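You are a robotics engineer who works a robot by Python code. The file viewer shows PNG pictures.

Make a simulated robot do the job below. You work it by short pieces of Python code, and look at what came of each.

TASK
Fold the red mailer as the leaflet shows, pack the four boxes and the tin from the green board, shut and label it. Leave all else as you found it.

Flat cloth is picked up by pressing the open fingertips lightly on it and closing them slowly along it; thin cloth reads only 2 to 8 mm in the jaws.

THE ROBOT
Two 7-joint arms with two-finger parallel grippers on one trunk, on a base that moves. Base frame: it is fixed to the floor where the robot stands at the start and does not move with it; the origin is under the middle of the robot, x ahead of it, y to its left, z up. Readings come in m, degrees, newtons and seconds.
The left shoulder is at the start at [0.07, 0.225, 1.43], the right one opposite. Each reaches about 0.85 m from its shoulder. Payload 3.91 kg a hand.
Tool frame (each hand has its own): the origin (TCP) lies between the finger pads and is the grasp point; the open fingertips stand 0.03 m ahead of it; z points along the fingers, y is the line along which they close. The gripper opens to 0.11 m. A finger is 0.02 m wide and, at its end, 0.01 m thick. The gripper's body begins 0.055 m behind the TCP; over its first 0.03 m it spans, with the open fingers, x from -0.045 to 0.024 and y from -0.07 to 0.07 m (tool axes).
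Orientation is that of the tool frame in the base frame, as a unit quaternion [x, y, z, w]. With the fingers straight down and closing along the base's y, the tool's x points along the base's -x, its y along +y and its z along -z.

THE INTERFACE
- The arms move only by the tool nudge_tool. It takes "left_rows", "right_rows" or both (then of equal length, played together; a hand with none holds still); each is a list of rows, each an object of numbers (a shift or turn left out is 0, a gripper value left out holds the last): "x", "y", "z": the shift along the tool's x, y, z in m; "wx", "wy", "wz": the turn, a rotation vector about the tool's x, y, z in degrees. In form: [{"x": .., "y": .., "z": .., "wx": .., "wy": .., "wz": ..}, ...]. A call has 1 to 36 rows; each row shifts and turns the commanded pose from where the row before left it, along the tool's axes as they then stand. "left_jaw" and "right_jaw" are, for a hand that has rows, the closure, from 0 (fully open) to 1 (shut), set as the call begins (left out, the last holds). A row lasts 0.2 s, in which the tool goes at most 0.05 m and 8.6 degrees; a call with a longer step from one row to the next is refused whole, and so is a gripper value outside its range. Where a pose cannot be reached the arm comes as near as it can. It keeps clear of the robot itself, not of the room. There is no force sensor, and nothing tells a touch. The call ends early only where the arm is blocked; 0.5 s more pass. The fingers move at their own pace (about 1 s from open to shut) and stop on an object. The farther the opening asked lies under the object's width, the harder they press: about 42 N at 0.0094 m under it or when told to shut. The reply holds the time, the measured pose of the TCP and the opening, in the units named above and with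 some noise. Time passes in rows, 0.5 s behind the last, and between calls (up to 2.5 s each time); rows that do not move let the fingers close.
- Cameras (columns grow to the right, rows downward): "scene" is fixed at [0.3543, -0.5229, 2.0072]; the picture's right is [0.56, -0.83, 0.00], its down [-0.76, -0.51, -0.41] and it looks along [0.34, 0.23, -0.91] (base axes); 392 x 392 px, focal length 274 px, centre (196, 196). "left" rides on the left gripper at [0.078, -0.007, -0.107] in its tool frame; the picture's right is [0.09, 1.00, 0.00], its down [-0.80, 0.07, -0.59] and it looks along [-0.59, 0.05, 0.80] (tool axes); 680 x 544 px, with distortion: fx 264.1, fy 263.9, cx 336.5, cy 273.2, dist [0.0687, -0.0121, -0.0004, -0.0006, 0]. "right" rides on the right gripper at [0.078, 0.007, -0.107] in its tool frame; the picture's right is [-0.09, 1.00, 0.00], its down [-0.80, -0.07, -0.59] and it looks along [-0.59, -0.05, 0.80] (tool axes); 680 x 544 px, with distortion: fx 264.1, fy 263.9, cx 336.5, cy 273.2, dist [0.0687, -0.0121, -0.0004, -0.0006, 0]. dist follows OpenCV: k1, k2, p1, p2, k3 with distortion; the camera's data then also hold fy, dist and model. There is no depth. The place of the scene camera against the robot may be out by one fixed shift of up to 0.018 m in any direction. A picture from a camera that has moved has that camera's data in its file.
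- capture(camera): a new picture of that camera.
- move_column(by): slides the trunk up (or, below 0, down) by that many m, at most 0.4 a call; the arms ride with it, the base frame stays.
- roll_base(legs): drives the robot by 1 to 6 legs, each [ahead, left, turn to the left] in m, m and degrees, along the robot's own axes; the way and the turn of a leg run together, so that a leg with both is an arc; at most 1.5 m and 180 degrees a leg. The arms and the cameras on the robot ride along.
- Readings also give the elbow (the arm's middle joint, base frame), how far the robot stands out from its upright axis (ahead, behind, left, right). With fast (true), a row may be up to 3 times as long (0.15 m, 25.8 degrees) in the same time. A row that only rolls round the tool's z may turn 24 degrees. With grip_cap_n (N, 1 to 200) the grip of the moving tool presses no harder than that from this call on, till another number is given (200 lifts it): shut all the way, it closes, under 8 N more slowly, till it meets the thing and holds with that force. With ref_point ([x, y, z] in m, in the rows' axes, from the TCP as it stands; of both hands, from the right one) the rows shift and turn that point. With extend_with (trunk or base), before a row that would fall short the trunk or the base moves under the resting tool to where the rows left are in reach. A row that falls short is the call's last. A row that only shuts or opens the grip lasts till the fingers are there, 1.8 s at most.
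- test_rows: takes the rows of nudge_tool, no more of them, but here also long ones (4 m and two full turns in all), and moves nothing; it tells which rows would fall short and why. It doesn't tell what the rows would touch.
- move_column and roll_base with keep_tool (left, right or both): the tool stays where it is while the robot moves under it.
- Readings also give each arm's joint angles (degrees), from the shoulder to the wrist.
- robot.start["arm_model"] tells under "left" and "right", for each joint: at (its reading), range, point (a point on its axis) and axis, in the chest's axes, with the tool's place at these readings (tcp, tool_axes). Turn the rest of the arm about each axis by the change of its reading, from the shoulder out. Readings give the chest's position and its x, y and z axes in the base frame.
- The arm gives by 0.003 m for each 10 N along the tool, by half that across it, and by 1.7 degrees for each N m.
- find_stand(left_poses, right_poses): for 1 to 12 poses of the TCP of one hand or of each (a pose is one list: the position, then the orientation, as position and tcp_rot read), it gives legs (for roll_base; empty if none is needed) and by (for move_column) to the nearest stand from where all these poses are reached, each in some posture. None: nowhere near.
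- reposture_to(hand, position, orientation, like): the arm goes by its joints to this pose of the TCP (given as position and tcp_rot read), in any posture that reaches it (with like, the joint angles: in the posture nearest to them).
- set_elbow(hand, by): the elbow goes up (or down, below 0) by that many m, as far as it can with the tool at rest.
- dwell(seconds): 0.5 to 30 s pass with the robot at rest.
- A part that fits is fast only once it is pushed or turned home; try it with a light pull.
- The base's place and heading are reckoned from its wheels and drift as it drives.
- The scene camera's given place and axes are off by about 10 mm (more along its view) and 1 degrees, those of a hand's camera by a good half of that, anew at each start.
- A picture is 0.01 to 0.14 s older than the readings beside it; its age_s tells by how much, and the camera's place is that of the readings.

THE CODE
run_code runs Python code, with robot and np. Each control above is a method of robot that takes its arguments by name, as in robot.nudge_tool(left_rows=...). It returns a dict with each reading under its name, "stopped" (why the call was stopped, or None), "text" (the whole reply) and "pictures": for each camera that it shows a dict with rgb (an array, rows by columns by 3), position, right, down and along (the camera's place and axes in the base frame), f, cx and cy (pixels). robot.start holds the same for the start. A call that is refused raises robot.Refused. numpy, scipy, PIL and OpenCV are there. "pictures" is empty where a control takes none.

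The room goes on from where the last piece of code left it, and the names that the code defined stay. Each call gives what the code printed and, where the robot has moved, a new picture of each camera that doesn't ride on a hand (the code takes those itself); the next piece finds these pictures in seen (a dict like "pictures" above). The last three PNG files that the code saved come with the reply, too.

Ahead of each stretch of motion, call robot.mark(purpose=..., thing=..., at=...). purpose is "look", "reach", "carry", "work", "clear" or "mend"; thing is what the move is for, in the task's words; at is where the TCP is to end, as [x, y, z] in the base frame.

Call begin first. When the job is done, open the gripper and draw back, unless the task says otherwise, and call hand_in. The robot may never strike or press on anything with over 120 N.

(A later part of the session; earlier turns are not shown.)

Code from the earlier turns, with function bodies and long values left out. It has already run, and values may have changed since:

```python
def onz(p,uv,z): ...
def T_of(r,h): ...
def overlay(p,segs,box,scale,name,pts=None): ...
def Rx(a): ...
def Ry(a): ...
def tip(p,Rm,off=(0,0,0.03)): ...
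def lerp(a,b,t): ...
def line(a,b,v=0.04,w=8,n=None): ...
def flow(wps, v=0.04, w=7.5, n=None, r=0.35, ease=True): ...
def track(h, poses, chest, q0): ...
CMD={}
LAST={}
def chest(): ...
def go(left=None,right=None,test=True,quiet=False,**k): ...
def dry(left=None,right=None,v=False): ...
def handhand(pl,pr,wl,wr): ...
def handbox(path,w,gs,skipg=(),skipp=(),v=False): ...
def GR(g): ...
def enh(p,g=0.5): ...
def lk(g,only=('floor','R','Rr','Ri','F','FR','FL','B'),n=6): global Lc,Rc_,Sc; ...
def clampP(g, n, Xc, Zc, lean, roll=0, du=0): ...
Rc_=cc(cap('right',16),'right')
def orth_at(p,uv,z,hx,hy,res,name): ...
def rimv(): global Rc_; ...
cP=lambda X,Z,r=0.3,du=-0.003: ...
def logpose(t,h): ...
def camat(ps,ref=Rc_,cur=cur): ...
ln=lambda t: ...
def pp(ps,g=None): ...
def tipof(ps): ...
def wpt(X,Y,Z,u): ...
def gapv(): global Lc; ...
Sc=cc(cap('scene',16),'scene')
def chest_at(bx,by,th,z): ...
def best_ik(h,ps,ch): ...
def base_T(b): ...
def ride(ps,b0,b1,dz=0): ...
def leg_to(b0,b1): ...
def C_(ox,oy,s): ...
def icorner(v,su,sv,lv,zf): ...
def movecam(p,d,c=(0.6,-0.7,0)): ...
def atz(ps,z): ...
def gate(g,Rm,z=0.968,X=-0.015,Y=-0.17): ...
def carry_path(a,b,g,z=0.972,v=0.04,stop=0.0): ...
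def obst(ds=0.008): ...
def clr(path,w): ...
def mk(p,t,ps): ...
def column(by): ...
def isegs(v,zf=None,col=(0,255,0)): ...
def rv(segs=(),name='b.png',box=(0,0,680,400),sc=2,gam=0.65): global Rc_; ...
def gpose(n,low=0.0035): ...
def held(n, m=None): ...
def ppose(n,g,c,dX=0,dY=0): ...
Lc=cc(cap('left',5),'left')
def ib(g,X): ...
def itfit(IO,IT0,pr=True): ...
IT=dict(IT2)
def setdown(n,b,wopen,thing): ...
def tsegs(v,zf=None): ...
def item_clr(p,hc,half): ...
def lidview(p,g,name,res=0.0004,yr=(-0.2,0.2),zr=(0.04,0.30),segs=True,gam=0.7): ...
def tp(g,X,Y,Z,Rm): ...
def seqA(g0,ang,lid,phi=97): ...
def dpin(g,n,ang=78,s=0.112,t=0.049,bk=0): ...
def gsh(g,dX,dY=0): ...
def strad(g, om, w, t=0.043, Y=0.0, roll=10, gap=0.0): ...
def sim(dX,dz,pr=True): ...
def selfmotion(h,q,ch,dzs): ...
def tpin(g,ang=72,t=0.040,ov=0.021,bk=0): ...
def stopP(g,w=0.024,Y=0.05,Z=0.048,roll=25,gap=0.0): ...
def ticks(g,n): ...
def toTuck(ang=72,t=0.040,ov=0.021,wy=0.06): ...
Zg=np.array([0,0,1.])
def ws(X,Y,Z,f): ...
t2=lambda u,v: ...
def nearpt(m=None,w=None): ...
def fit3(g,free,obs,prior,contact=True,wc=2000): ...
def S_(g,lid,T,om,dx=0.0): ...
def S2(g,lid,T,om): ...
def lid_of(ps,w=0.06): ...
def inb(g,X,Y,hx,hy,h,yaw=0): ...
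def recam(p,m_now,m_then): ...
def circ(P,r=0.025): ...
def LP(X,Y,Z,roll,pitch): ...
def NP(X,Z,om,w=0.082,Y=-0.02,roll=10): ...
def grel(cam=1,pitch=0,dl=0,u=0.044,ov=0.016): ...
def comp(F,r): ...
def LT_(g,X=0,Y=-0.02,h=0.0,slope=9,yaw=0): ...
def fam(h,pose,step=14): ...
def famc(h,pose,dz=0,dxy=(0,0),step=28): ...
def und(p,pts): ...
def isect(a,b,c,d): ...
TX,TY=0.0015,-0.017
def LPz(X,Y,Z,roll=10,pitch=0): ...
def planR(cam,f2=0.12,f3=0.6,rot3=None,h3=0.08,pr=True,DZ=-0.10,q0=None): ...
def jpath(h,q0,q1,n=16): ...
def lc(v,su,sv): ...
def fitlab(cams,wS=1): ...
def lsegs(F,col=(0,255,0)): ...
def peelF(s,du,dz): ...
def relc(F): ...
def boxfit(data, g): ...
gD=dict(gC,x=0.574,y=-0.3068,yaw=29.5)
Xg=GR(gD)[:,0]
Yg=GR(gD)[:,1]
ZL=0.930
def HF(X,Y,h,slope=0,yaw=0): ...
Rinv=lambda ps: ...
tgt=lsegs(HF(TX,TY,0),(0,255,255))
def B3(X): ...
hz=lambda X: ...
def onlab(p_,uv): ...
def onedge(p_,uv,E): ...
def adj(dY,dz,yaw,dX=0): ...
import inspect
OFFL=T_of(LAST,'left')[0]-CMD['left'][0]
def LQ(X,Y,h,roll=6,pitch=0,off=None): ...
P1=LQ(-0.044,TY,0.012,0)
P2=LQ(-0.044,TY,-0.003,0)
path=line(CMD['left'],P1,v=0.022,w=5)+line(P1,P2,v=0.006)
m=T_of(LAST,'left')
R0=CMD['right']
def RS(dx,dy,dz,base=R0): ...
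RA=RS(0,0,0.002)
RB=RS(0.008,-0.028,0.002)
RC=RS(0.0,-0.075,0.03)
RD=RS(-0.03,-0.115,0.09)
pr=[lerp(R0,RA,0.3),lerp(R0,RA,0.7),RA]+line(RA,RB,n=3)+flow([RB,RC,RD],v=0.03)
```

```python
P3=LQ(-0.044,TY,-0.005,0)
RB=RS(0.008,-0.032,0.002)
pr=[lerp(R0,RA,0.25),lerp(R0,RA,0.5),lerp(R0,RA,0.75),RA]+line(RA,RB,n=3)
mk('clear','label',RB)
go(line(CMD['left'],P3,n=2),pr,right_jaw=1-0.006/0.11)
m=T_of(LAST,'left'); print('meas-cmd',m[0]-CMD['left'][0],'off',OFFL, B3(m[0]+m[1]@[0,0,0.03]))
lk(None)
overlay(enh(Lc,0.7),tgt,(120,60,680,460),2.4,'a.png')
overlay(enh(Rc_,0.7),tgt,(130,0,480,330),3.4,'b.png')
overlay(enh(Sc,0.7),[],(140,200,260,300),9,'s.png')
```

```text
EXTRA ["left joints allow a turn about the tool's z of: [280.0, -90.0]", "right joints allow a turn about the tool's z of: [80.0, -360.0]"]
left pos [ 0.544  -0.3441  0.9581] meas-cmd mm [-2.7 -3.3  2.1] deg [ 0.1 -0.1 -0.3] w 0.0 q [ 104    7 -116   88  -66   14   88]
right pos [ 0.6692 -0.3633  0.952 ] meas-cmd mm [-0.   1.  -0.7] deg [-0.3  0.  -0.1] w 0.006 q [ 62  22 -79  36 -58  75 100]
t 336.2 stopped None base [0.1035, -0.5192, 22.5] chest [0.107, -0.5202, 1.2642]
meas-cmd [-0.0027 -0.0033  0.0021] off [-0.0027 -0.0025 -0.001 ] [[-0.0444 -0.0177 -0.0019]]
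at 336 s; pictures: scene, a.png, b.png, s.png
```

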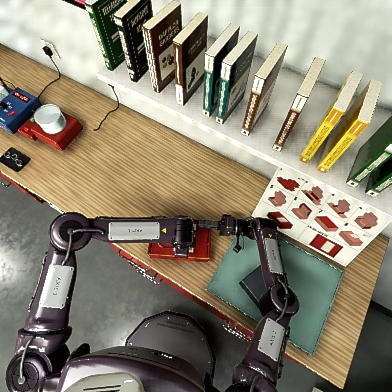

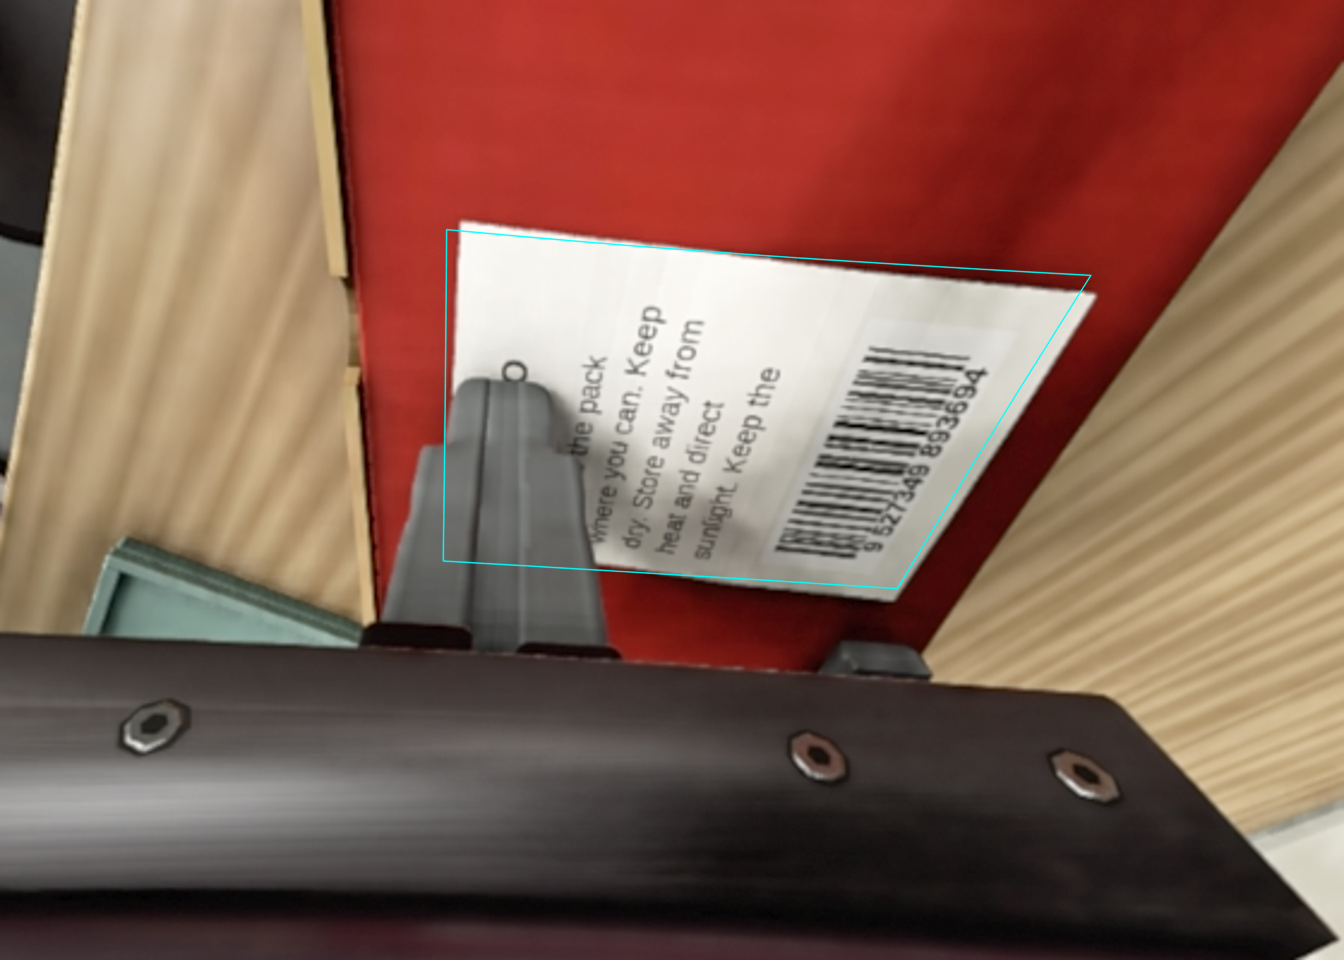

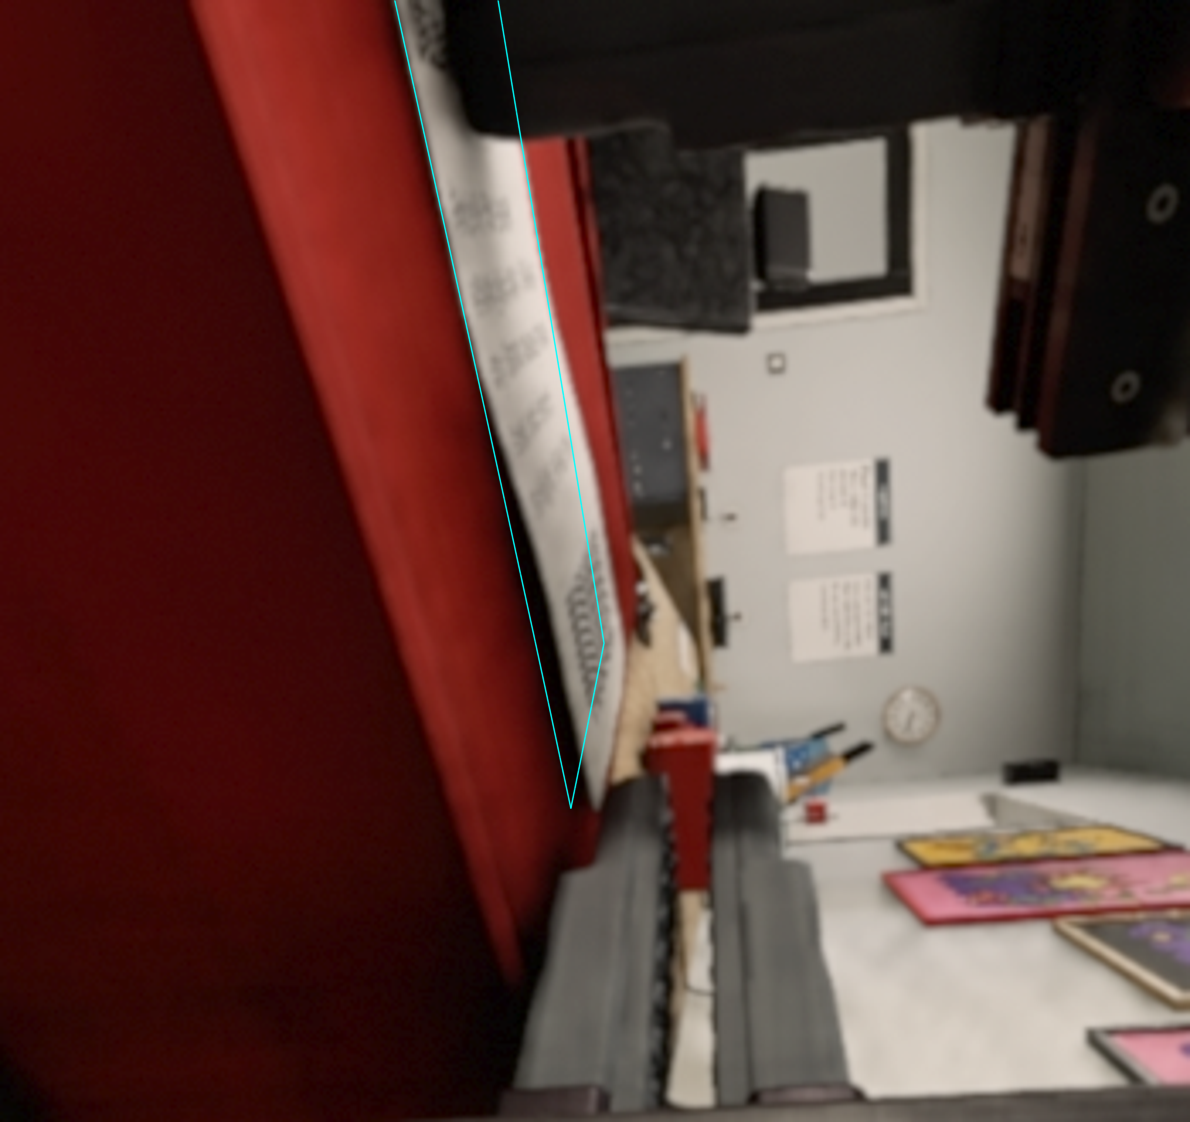

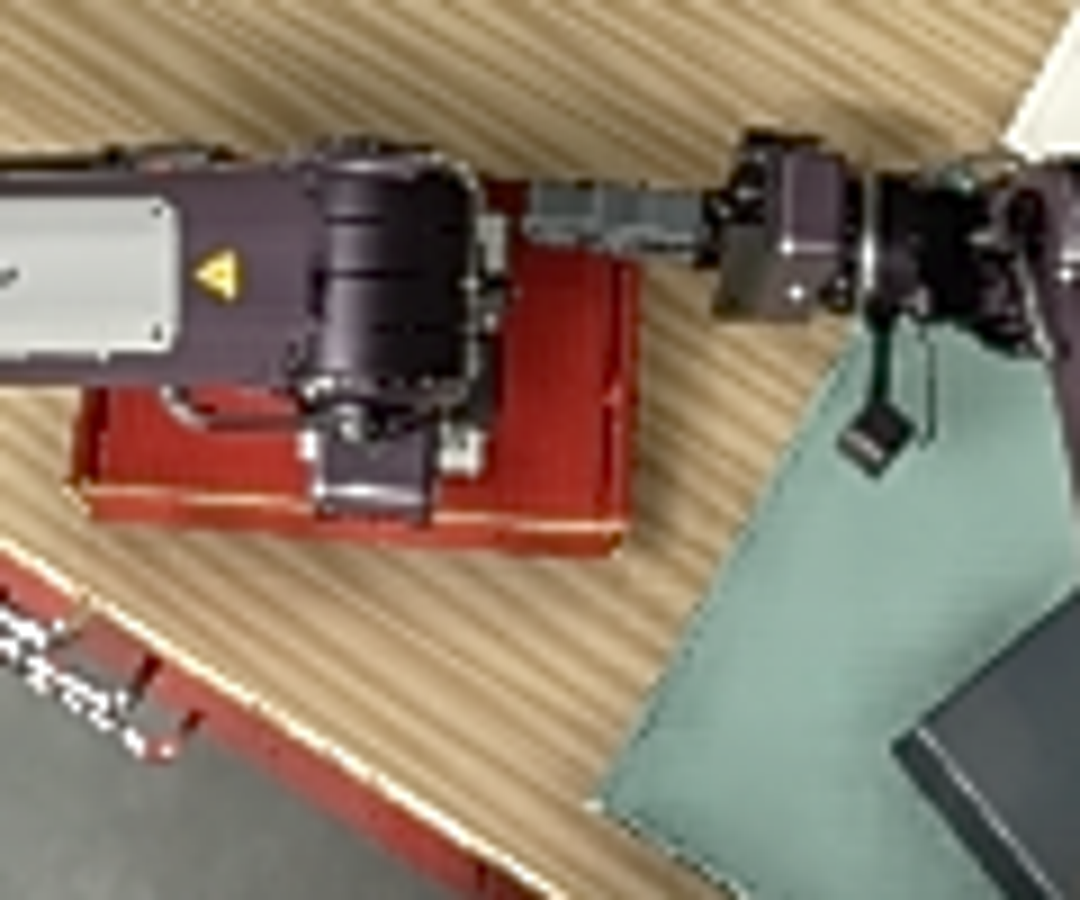

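```python
path=[]; X0=-0.044
for X1 in (-0.010,0.018,0.048):
    path+=[LQ(X0,TY,0.004,0),LQ(X0+0.4*(X1-X0),TY,0.012,0),LQ(X1,TY,0.009,0),LQ(X1,TY,0.001,0),LQ(X1,TY,-0.0055,0),LQ(X1,TY,-0.0055,0),LQ(X1,TY,-0.0055,0)]
    X0=X1
path=path[:-1]
handhand(path,None,0,0.006); dry(path,None)
mk('work','label',path[-1])
go(path,None)
m=T_of(LAST,'left'); print('meas-cmd',m[0]-CMD['left'][0],'off',OFFL, B3(m[0]+m[1]@[0,0,0.03]))
lk(None)
overlay(enh(Lc,0.7),tgt,(20,60,580,460),2.4,'a.png')
overlay(enh(Rc_,0.7),[],(130,0,480,330),3.4,'b.png')
overlay(enh(Sc,0.7),[],(140,200,260,300),9,'s.png')
```

```text
hands (np.float64(0.041), 15, 'tip', 'tip')
every row is in reach
left 20 end [ 101.   -1. -123.   60.  -65.   26.   71.    0.] min [ 101.   -1. -123.   60.  -67.   16.   71.    0.] max [ 105.    7. -116.   87.  -65.   27.   87.    0.]
EXTRA ["left joints allow a turn about the tool's z of: [260.0, -110.0]"]
left pos [ 0.6248 -0.3002  0.96  ] meas-cmd mm [-2.  -4.7  4.5] deg [ 0.  -0.2 -0.3] w 0.0 q [ 102    0 -121   63  -66   24   72]
right pos [ 0.6692 -0.365   0.9524] meas-cmd mm [-0.  -0.7 -0.3] deg [-0.2  0.1 -0.2] w 0.006 q [ 62  22 -79  35 -57  76 100]
t 340.5 stopped None base [0.1034, -0.5192, 22.5] chest [0.1071, -0.5198, 1.266]
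meas-cmd [-0.002  -0.0047  0.0045] off [-0.0027 -0.0025 -0.001 ] [[ 0.0475 -0.0193  0.    ]]
at 341 s; pictures: scene, a.png, b.png, s.png
```

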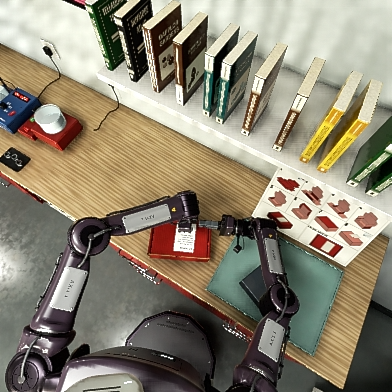

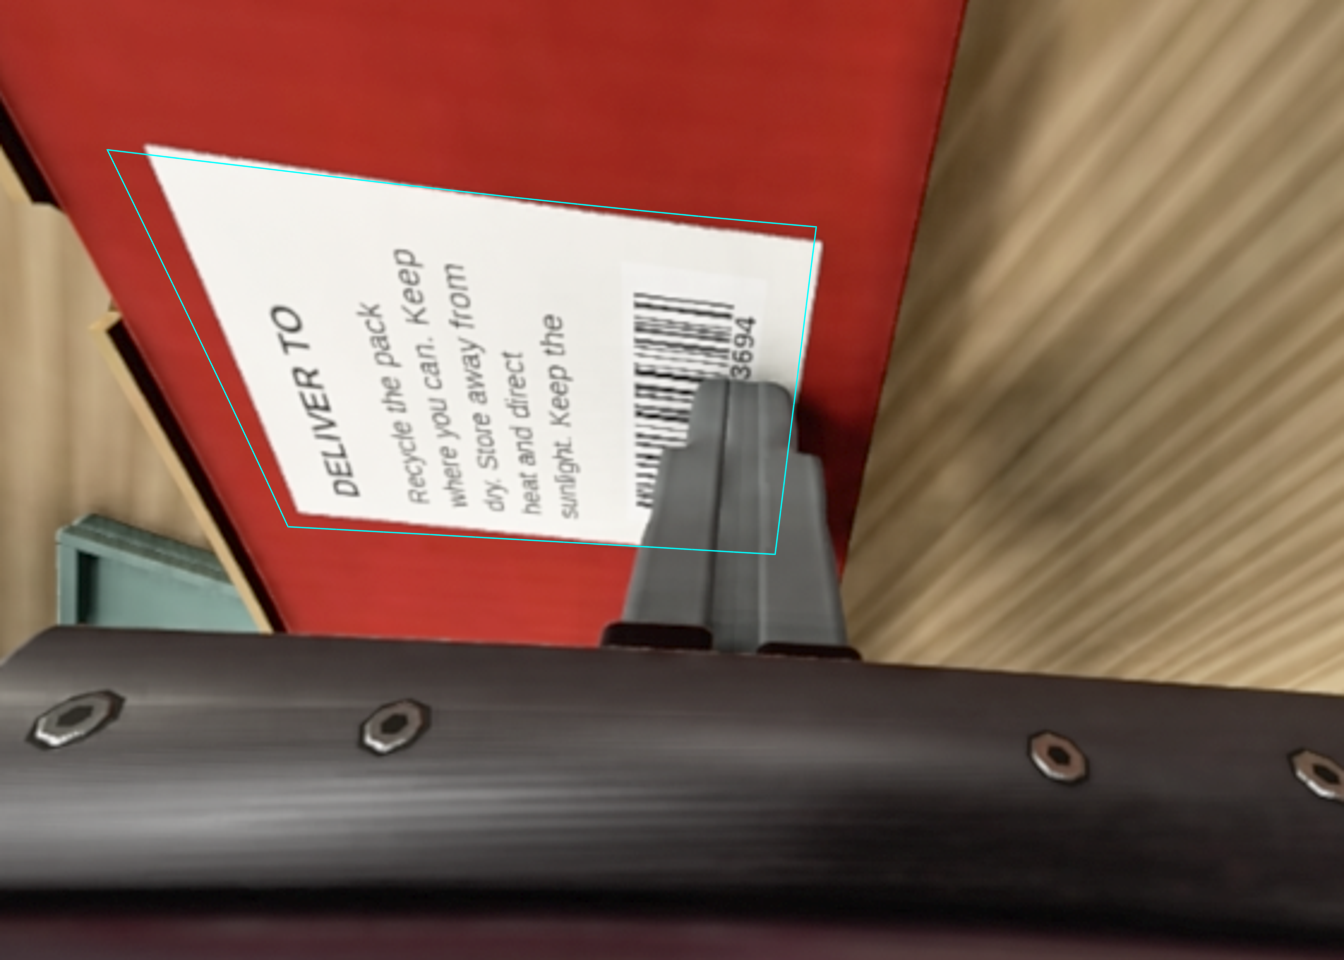

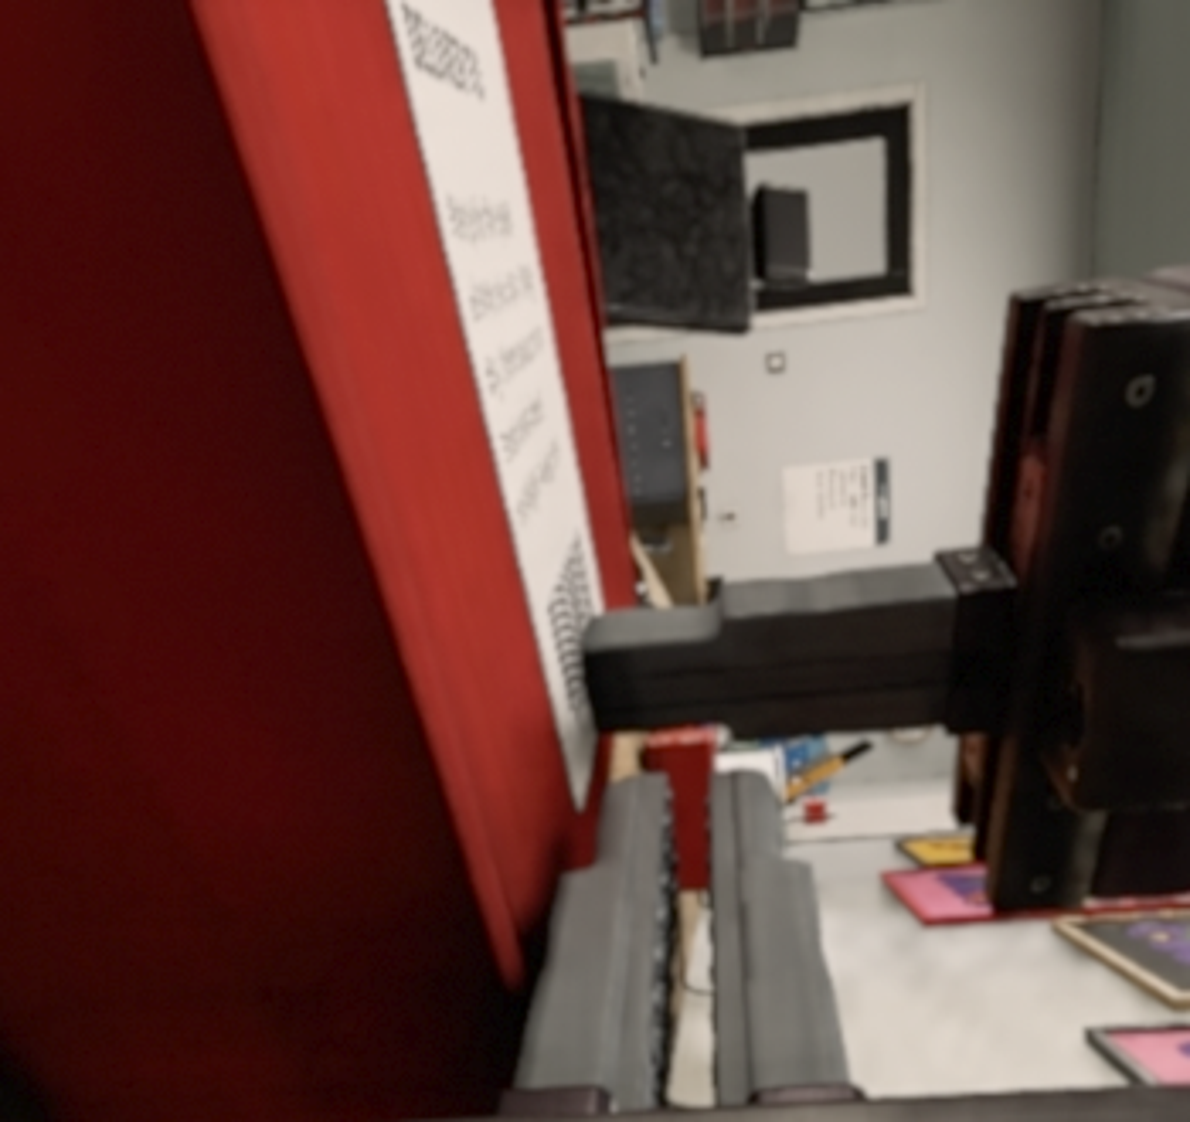

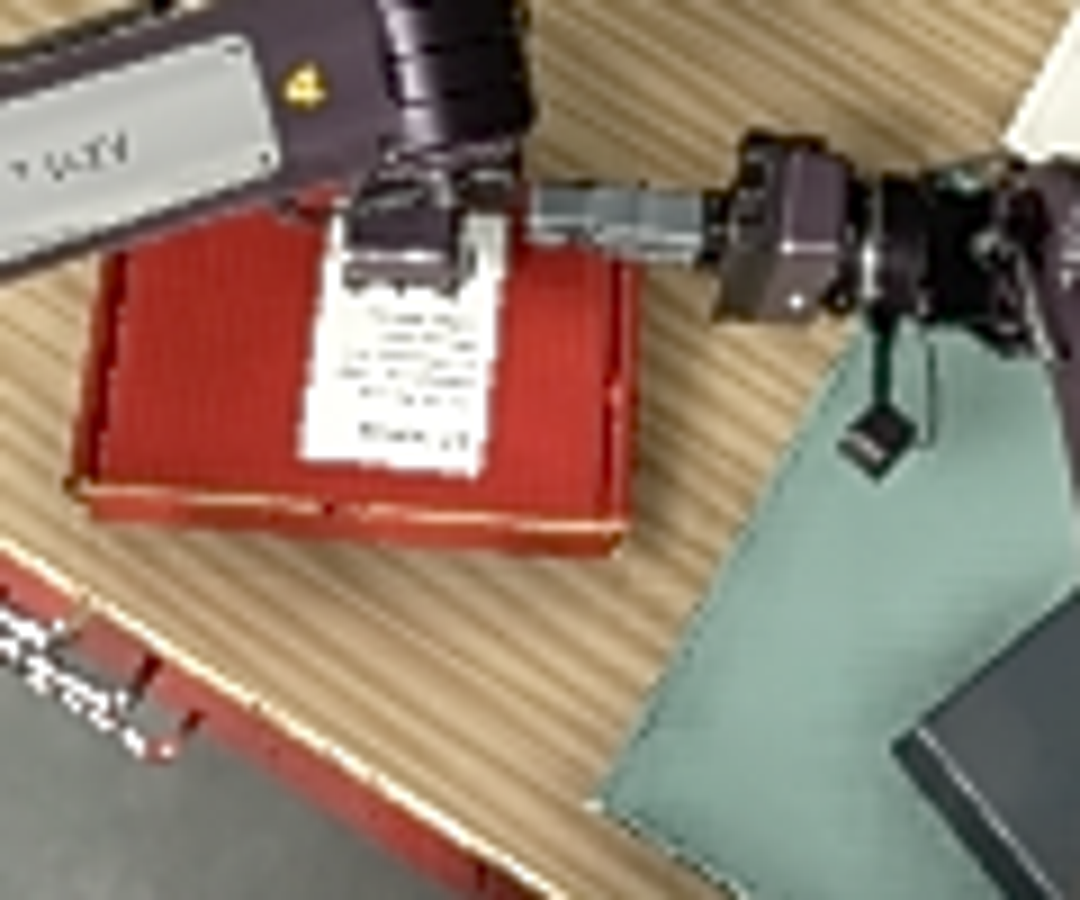

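```python
LA=LQ(0.048,TY,0.02,0); LB=LQ(0.02,0.0,0.075,8)
pl=line(CMD['left'],LA,n=2)+line(LA,LB,n=3)
RC=RS(0.0,-0.095,0.006)
pr=line(CMD['right'],RC,n=5)
handhand(pl,pr,0.11,0.006); dry(pl,pr); clr(pr,0.006); handbox(pr,0.006,gD)
```

```text
hands (np.float64(0.061), 0, 'body', 'tip')
every row is in reach
left 5 end [ 109.   15. -113.   81.  -67.   23.   75.    0.] min [ 102.   -1. -122.   61.  -68.   23.   71.    0.] max [ 109.   15. -113.   81.  -67.   26.   75.    0.]
right 5 end [ 65.  26. -90.  32. -52.  88. 103.   0.] min [ 63.  22. -90.  32. -55.  80. 102.   0.] max [ 65.  26. -83.  33. -52.  88. 103.   0.]
obst (np.float64(0.028), 4, 'cam')
box (0.007, 0, 'fin', 'DR') table (0.04, 0, 'body')
at 341 s; pictures: scene
```

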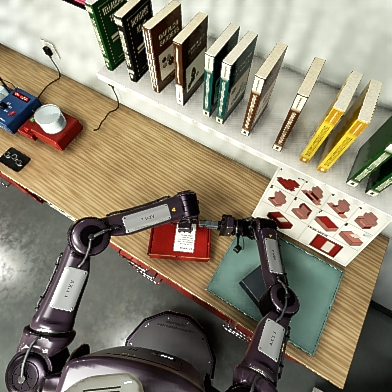

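```python
RC=RS(0.0,-0.072,0.010)
pr=line(CMD['right'],RC,n=5)
clr(pr,0.006)
mk('clear','label',LB)
go(pl,pr)
lk(None)
overlay(enh(Lc,0.7),[],(100,0,600,400),2.6,'a.png')
overlay(enh(Rc_,0.7),[],(130,0,480,330),3.4,'b.png')
overlay(enh(Sc,0.7),[],(140,200,260,300),9,'s.png')
```

```text
obst (np.float64(0.044), 4, 'cam')
EXTRA ["left joints allow a turn about the tool's z of: [270.0, -100.0]", "right joints allow a turn about the tool's z of: [70.0, -350.0]"]
left pos [ 0.5897 -0.2932  1.0355] meas-cmd mm [-2.3 -2.4 -0.3] deg [ 0.4 -0.1 -0.3] w 0.0 q [ 111   15 -114   84  -66   23   78]
right pos [ 0.6821 -0.4039  0.9609] meas-cmd mm [ 0.1 -0.8  0.2] deg [-0.4  0.1 -0.2] w 0.006 q [ 64  28 -82  38 -59  79 100]
t 342.0 stopped None base [0.1035, -0.5192, 22.5] chest [0.1081, -0.5198, 1.2631]
at 342 s; pictures: scene, a.png, b.png, s.png
```

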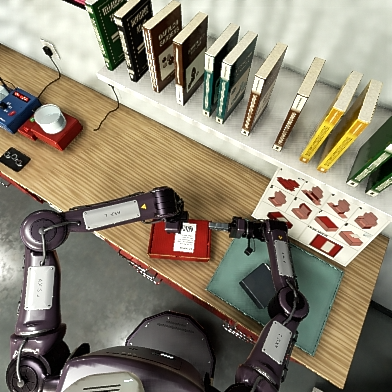

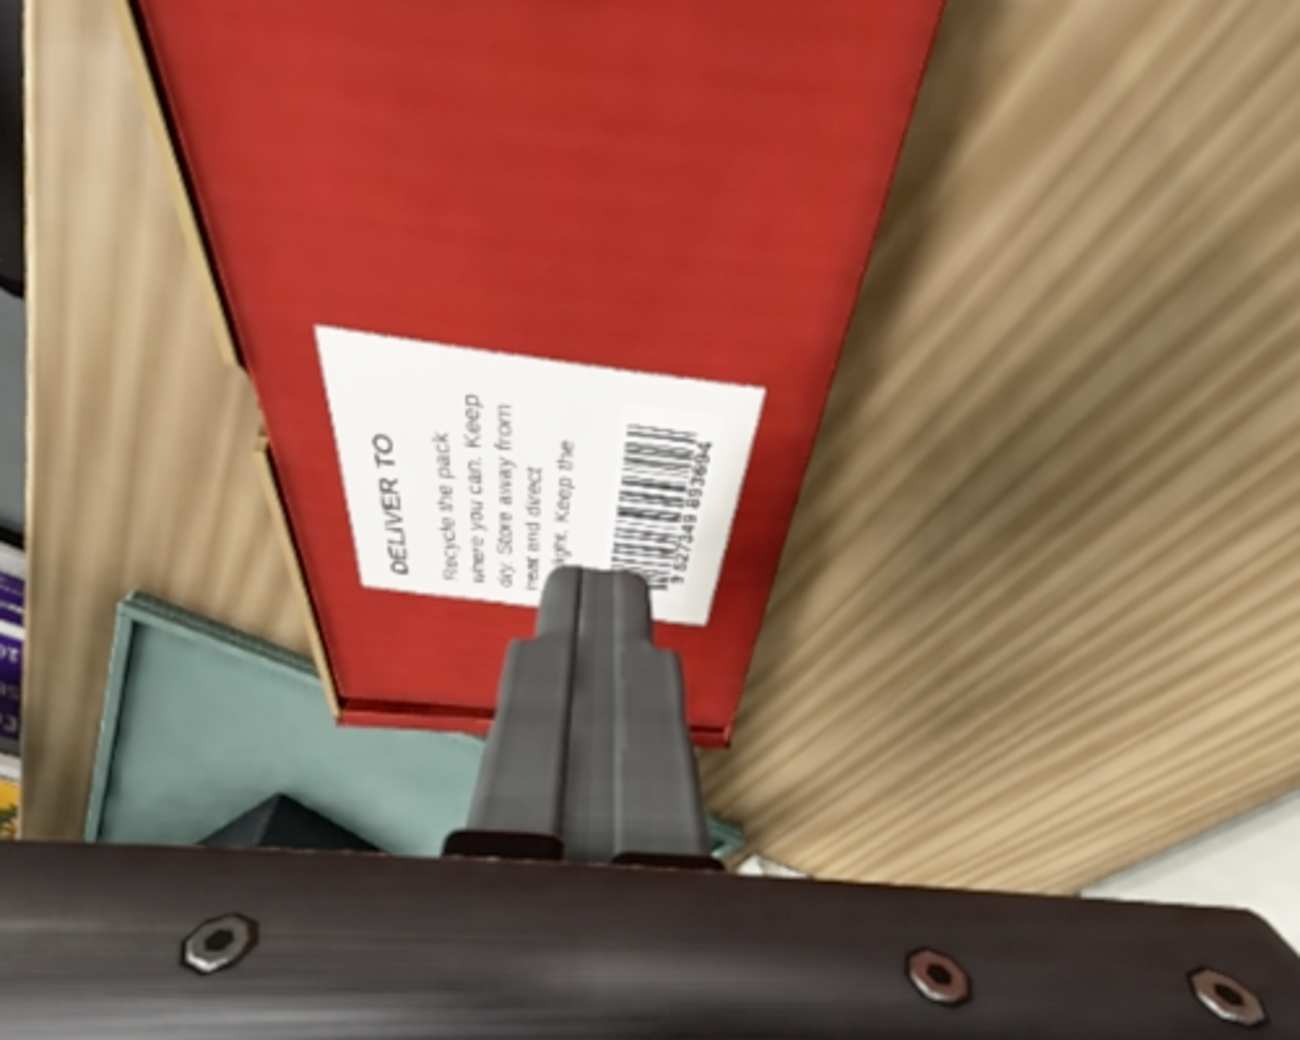

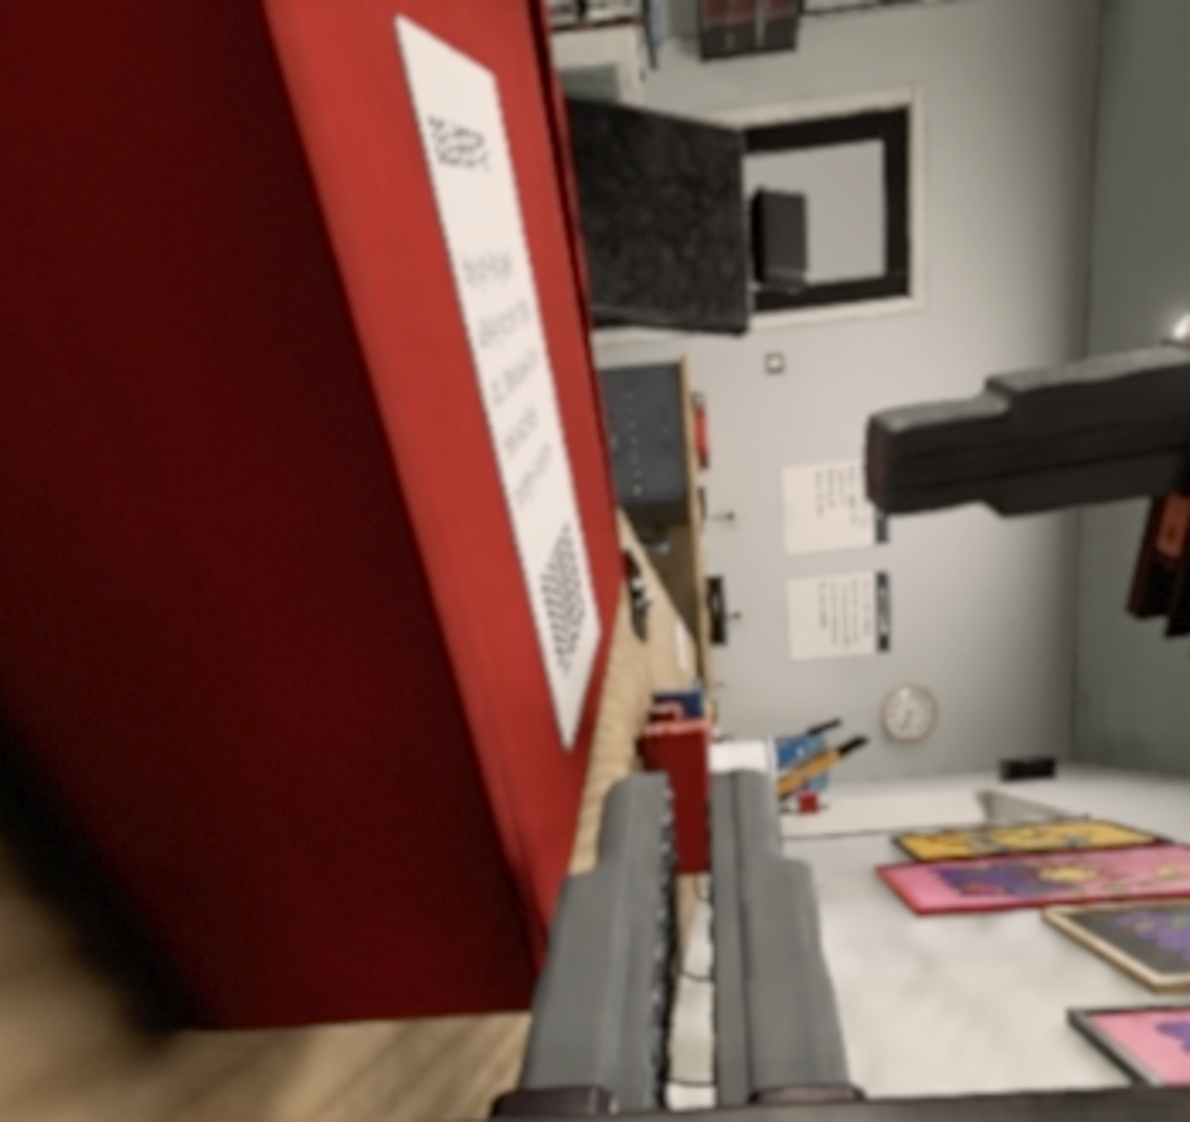

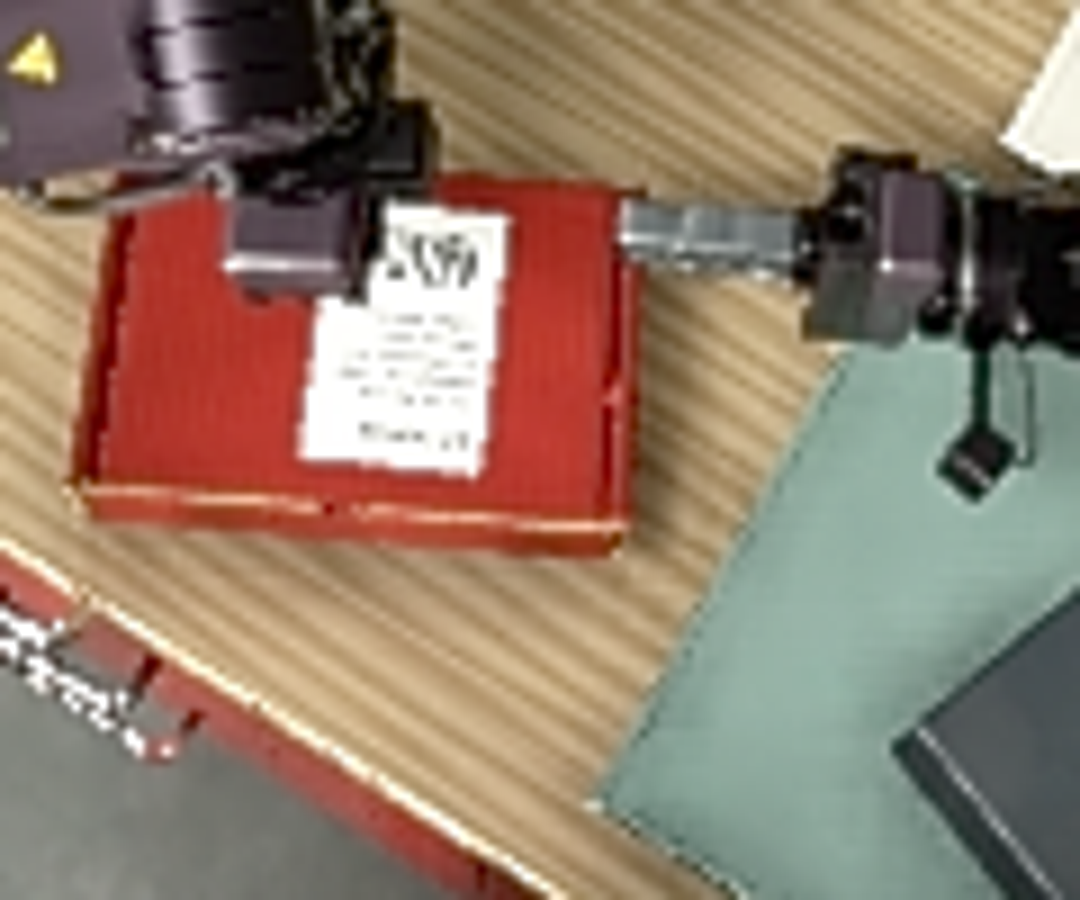

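```python
LC=LQ(-0.06,0.11,0.17,15)
RD=RS(-0.05,-0.13,0.16)
pr=flow([CMD['right'],RS(-0.008,-0.098,0.06),RD],v=0.032)
pl=flow([CMD['left'],LC],n=len(pr))
print(len(pl),len(pr))
dry(pl,pr); handhand(pl,pr,0.11,0.11); clr(pr,0.11)
for i,p in enumerate(pr):
    w=min(0.11,0.006+0.11*0.2*(i+1.6)); print(i,round(w,3),end=' '); handbox([p],w,gD)
handbox(pl,0.11,gD)
print(LC[0],RD[0])
```

```text
7 7
every row is in reach
left 7 end [ 124.   47. -108.  113.  -72.   28.   77.    0.] min [ 111.   18. -113.   86.  -72.   23.   77.    0.] max [ 124.   47. -108.  113.  -66.   28.   78.    0.]
right 7 end [ 56.  47. -47.  68. -78.  62. 107.   0.] min [ 56.  29. -82.  39. -78.  62.  98.   0.] max [ 65.  47. -47.  68. -60.  80. 107.   0.]
hands (np.float64(0.116), 0, 'body', 'tip')
obst (np.float64(0.04), 0, 'cam')
0 0.041 box (0.018, 0, 'tip', 'R') table (0.062, 0, 'body')
1 0.063 box (0.034, 0, 'tip', 'R') table (0.086, 0, 'body')
2 0.085 box (0.05, 0, 'tip', 'R') table (0.106, 0, 'car')
3 0.107 box (0.067, 0, 'tip', 'R') table (0.12, 0, 'car')
4 0.11 box (0.092, 0, 'tip', 'R') table (0.144, 0, 'car')
5 0.11 box (0.118, 0, 'tip', 'R') table (0.169, 0, 'car')
6 0.11 box (0.128, 0, 'tip', 'R') table (0.179, 0, 'car')
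box (0.084, 0, 'tip', 'B') table (0.181, 0, 'fin')
[ 0.4665 -0.2314  1.13  ] [ 0.667  -0.4782  1.1107]
at 342 s; pictures: scene
```

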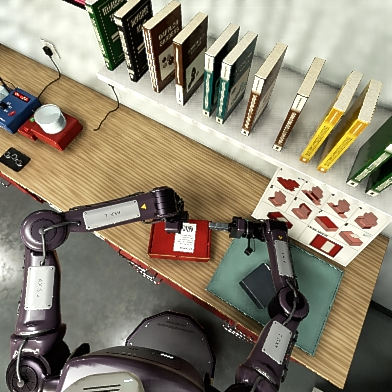

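```python
RD=RS(-0.085,-0.125,0.16)
pr=flow([CMD['right'],RS(-0.014,-0.094,0.06),RD],v=0.034)
pl=flow([CMD['left'],LC],n=len(pr))
clr(pr,0.11); dry(pl,pr)
mk('clear','red mailer',RD)
go(pl,pr,left_jaw=0,right_jaw=0)
lk(None)
overlay(enh(Lc,0.7),[],(0,0,680,544),2,'a.png')
overlay(enh(Rc_,0.7),[],(0,0,680,544),2,'b.png')
overlay(enh(Sc,0.7),isegs(IT['disp'],0.867,(0,255,255)),(130,160,380,370),5,'s.png')
```

```text
obst (np.float64(0.04), 0, 'cam')
every row is in reach
left 7 end [ 124.   47. -108.  113.  -72.   28.   77.    0.] min [ 111.   18. -113.   86.  -72.   23.   77.    0.] max [ 124.   47. -108.  113.  -66.   28.   78.    0.]
right 7 end [ 44.  51. -34.  80. -76.  57. 112.   0.] min [ 44.  29. -81.  40. -76.  57.  98.   0.] max [ 64.  51. -34.  80. -61.  78. 112.   0.]
EXTRA ["left joints allow a turn about the tool's z of: [260.0, -90.0]", "right joints allow a turn about the tool's z of: [60.0, -360.0]"]
left pos [ 0.463  -0.2337  1.1292] meas-cmd mm [-3.5 -2.3 -0.8] deg [0.1 0.  0.1] w 0.11 q [ 124   47 -107  115  -72   27   79]
right pos [ 0.6341 -0.4901  1.1098] meas-cmd mm [ 0.   1.  -0.9] deg [-0.1  0.2 -0.3] w 0.1099 q [ 44  54 -39  83 -68  61 117]
t 343.9 stopped None base [0.1035, -0.5192, 22.5] chest [0.1063, -0.5195, 1.2645]
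at 344 s; pictures: scene, a.png, b.png, s.png
```

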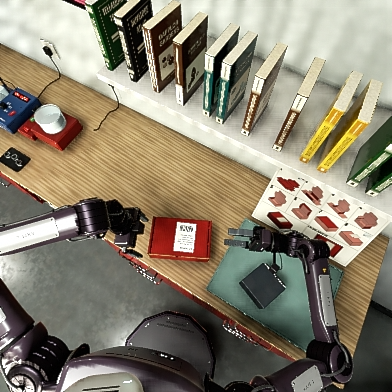

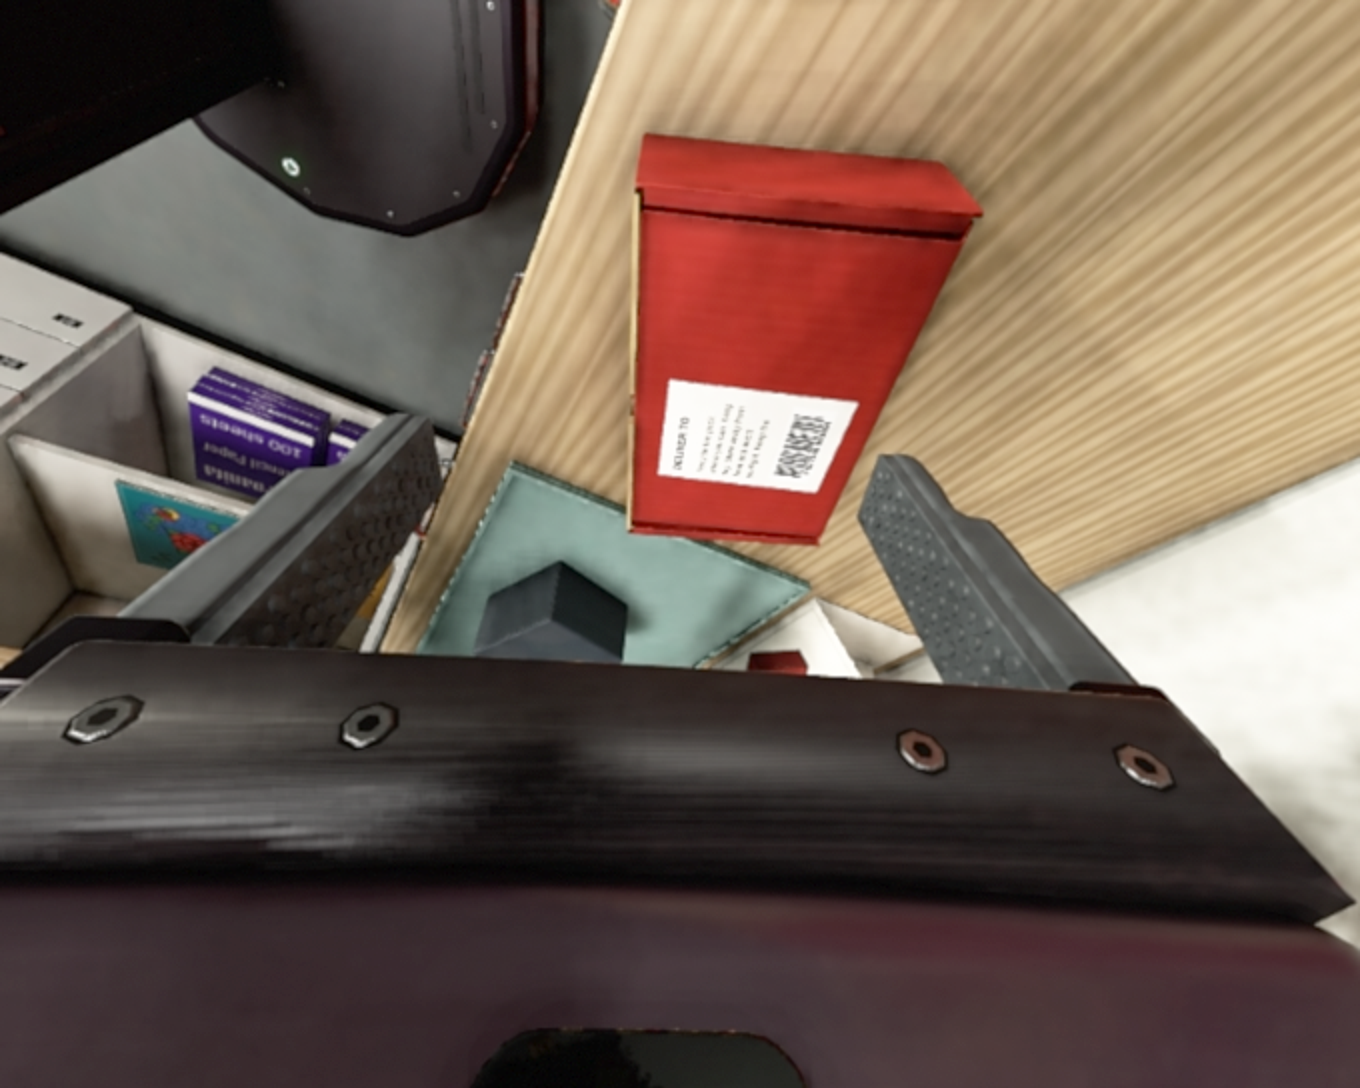

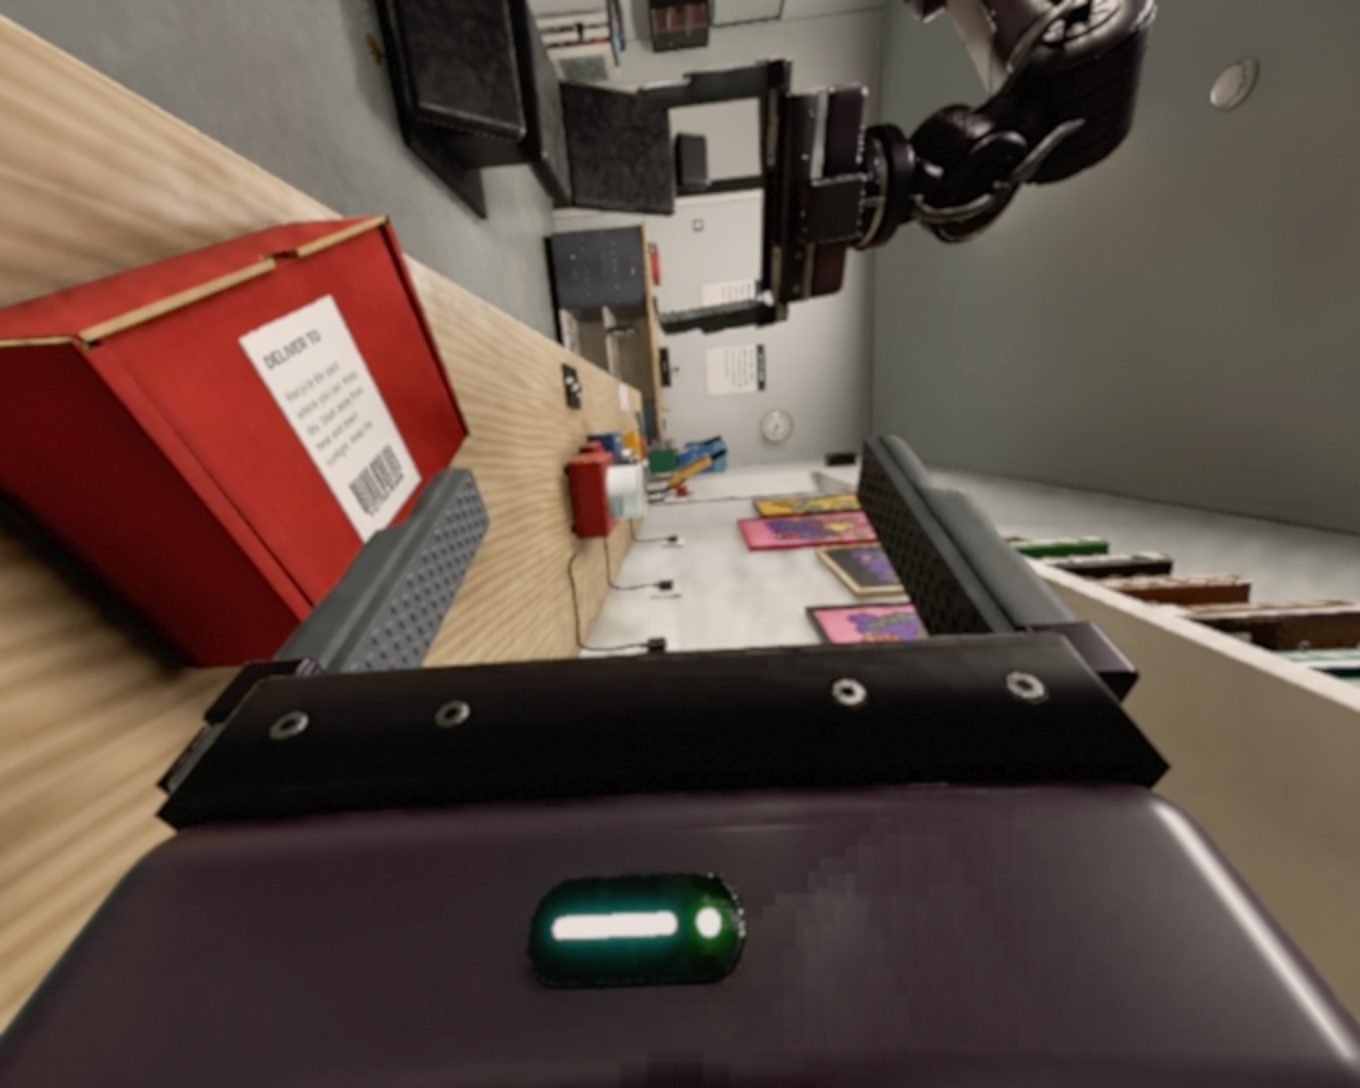

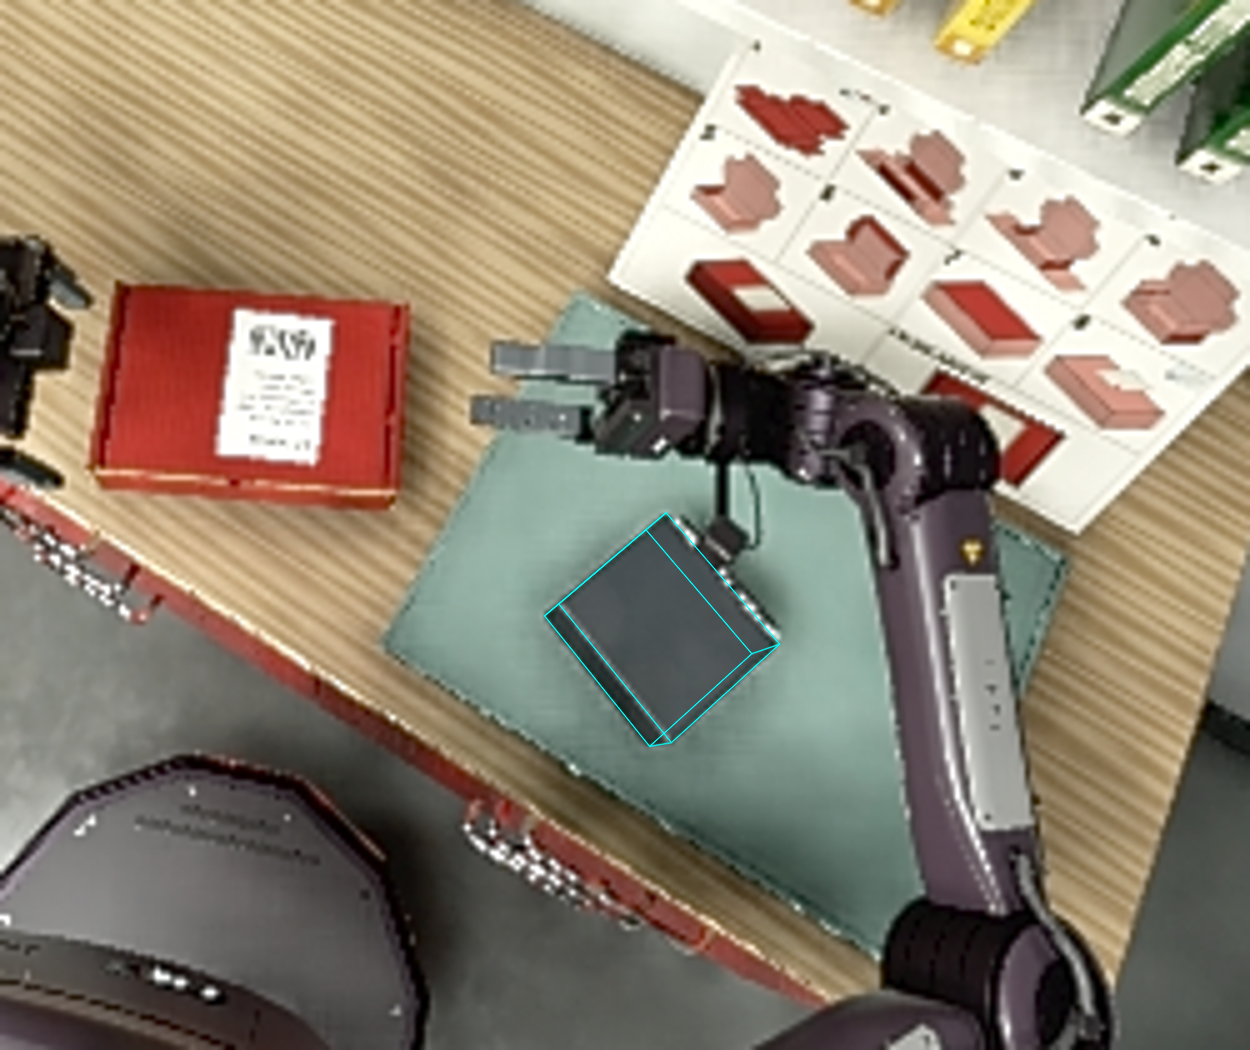

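```python
from PIL import Image
s0=robot.start['pictures']['scene']['rgb']; s1=seen['scene']['rgb'] if 'scene' in seen else None
s1=robot.capture(camera='scene')['pictures']['scene']['rgb']
im=np.concatenate([s0,s1],1)
Image.fromarray(im.astype(np.uint8)).resize((1568,784),Image.LANCZOS).save('c.png')
d=np.abs(s0.astype(int)-s1.astype(int)).max(2)
Image.fromarray(np.clip(d*3,0,255).astype(np.uint8)).resize((784,784),Image.NEAREST).save('d.png')
# label corners from the left camera (2x picture coords)
pts=[(669,380),(857,402),(818,492),(658,476)]
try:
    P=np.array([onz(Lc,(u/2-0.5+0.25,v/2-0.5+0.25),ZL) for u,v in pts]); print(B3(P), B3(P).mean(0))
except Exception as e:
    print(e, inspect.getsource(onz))
Image.fromarray(s0[160:275,245:385].astype(np.uint8)).resize((1260,1035),Image.LANCZOS).save('e.png')
```

```text
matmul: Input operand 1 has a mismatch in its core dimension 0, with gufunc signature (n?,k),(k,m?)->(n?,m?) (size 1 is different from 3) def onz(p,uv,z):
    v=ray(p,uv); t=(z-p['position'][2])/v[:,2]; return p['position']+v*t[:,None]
at 344 s; pictures: c.png, d.png, e.png
```

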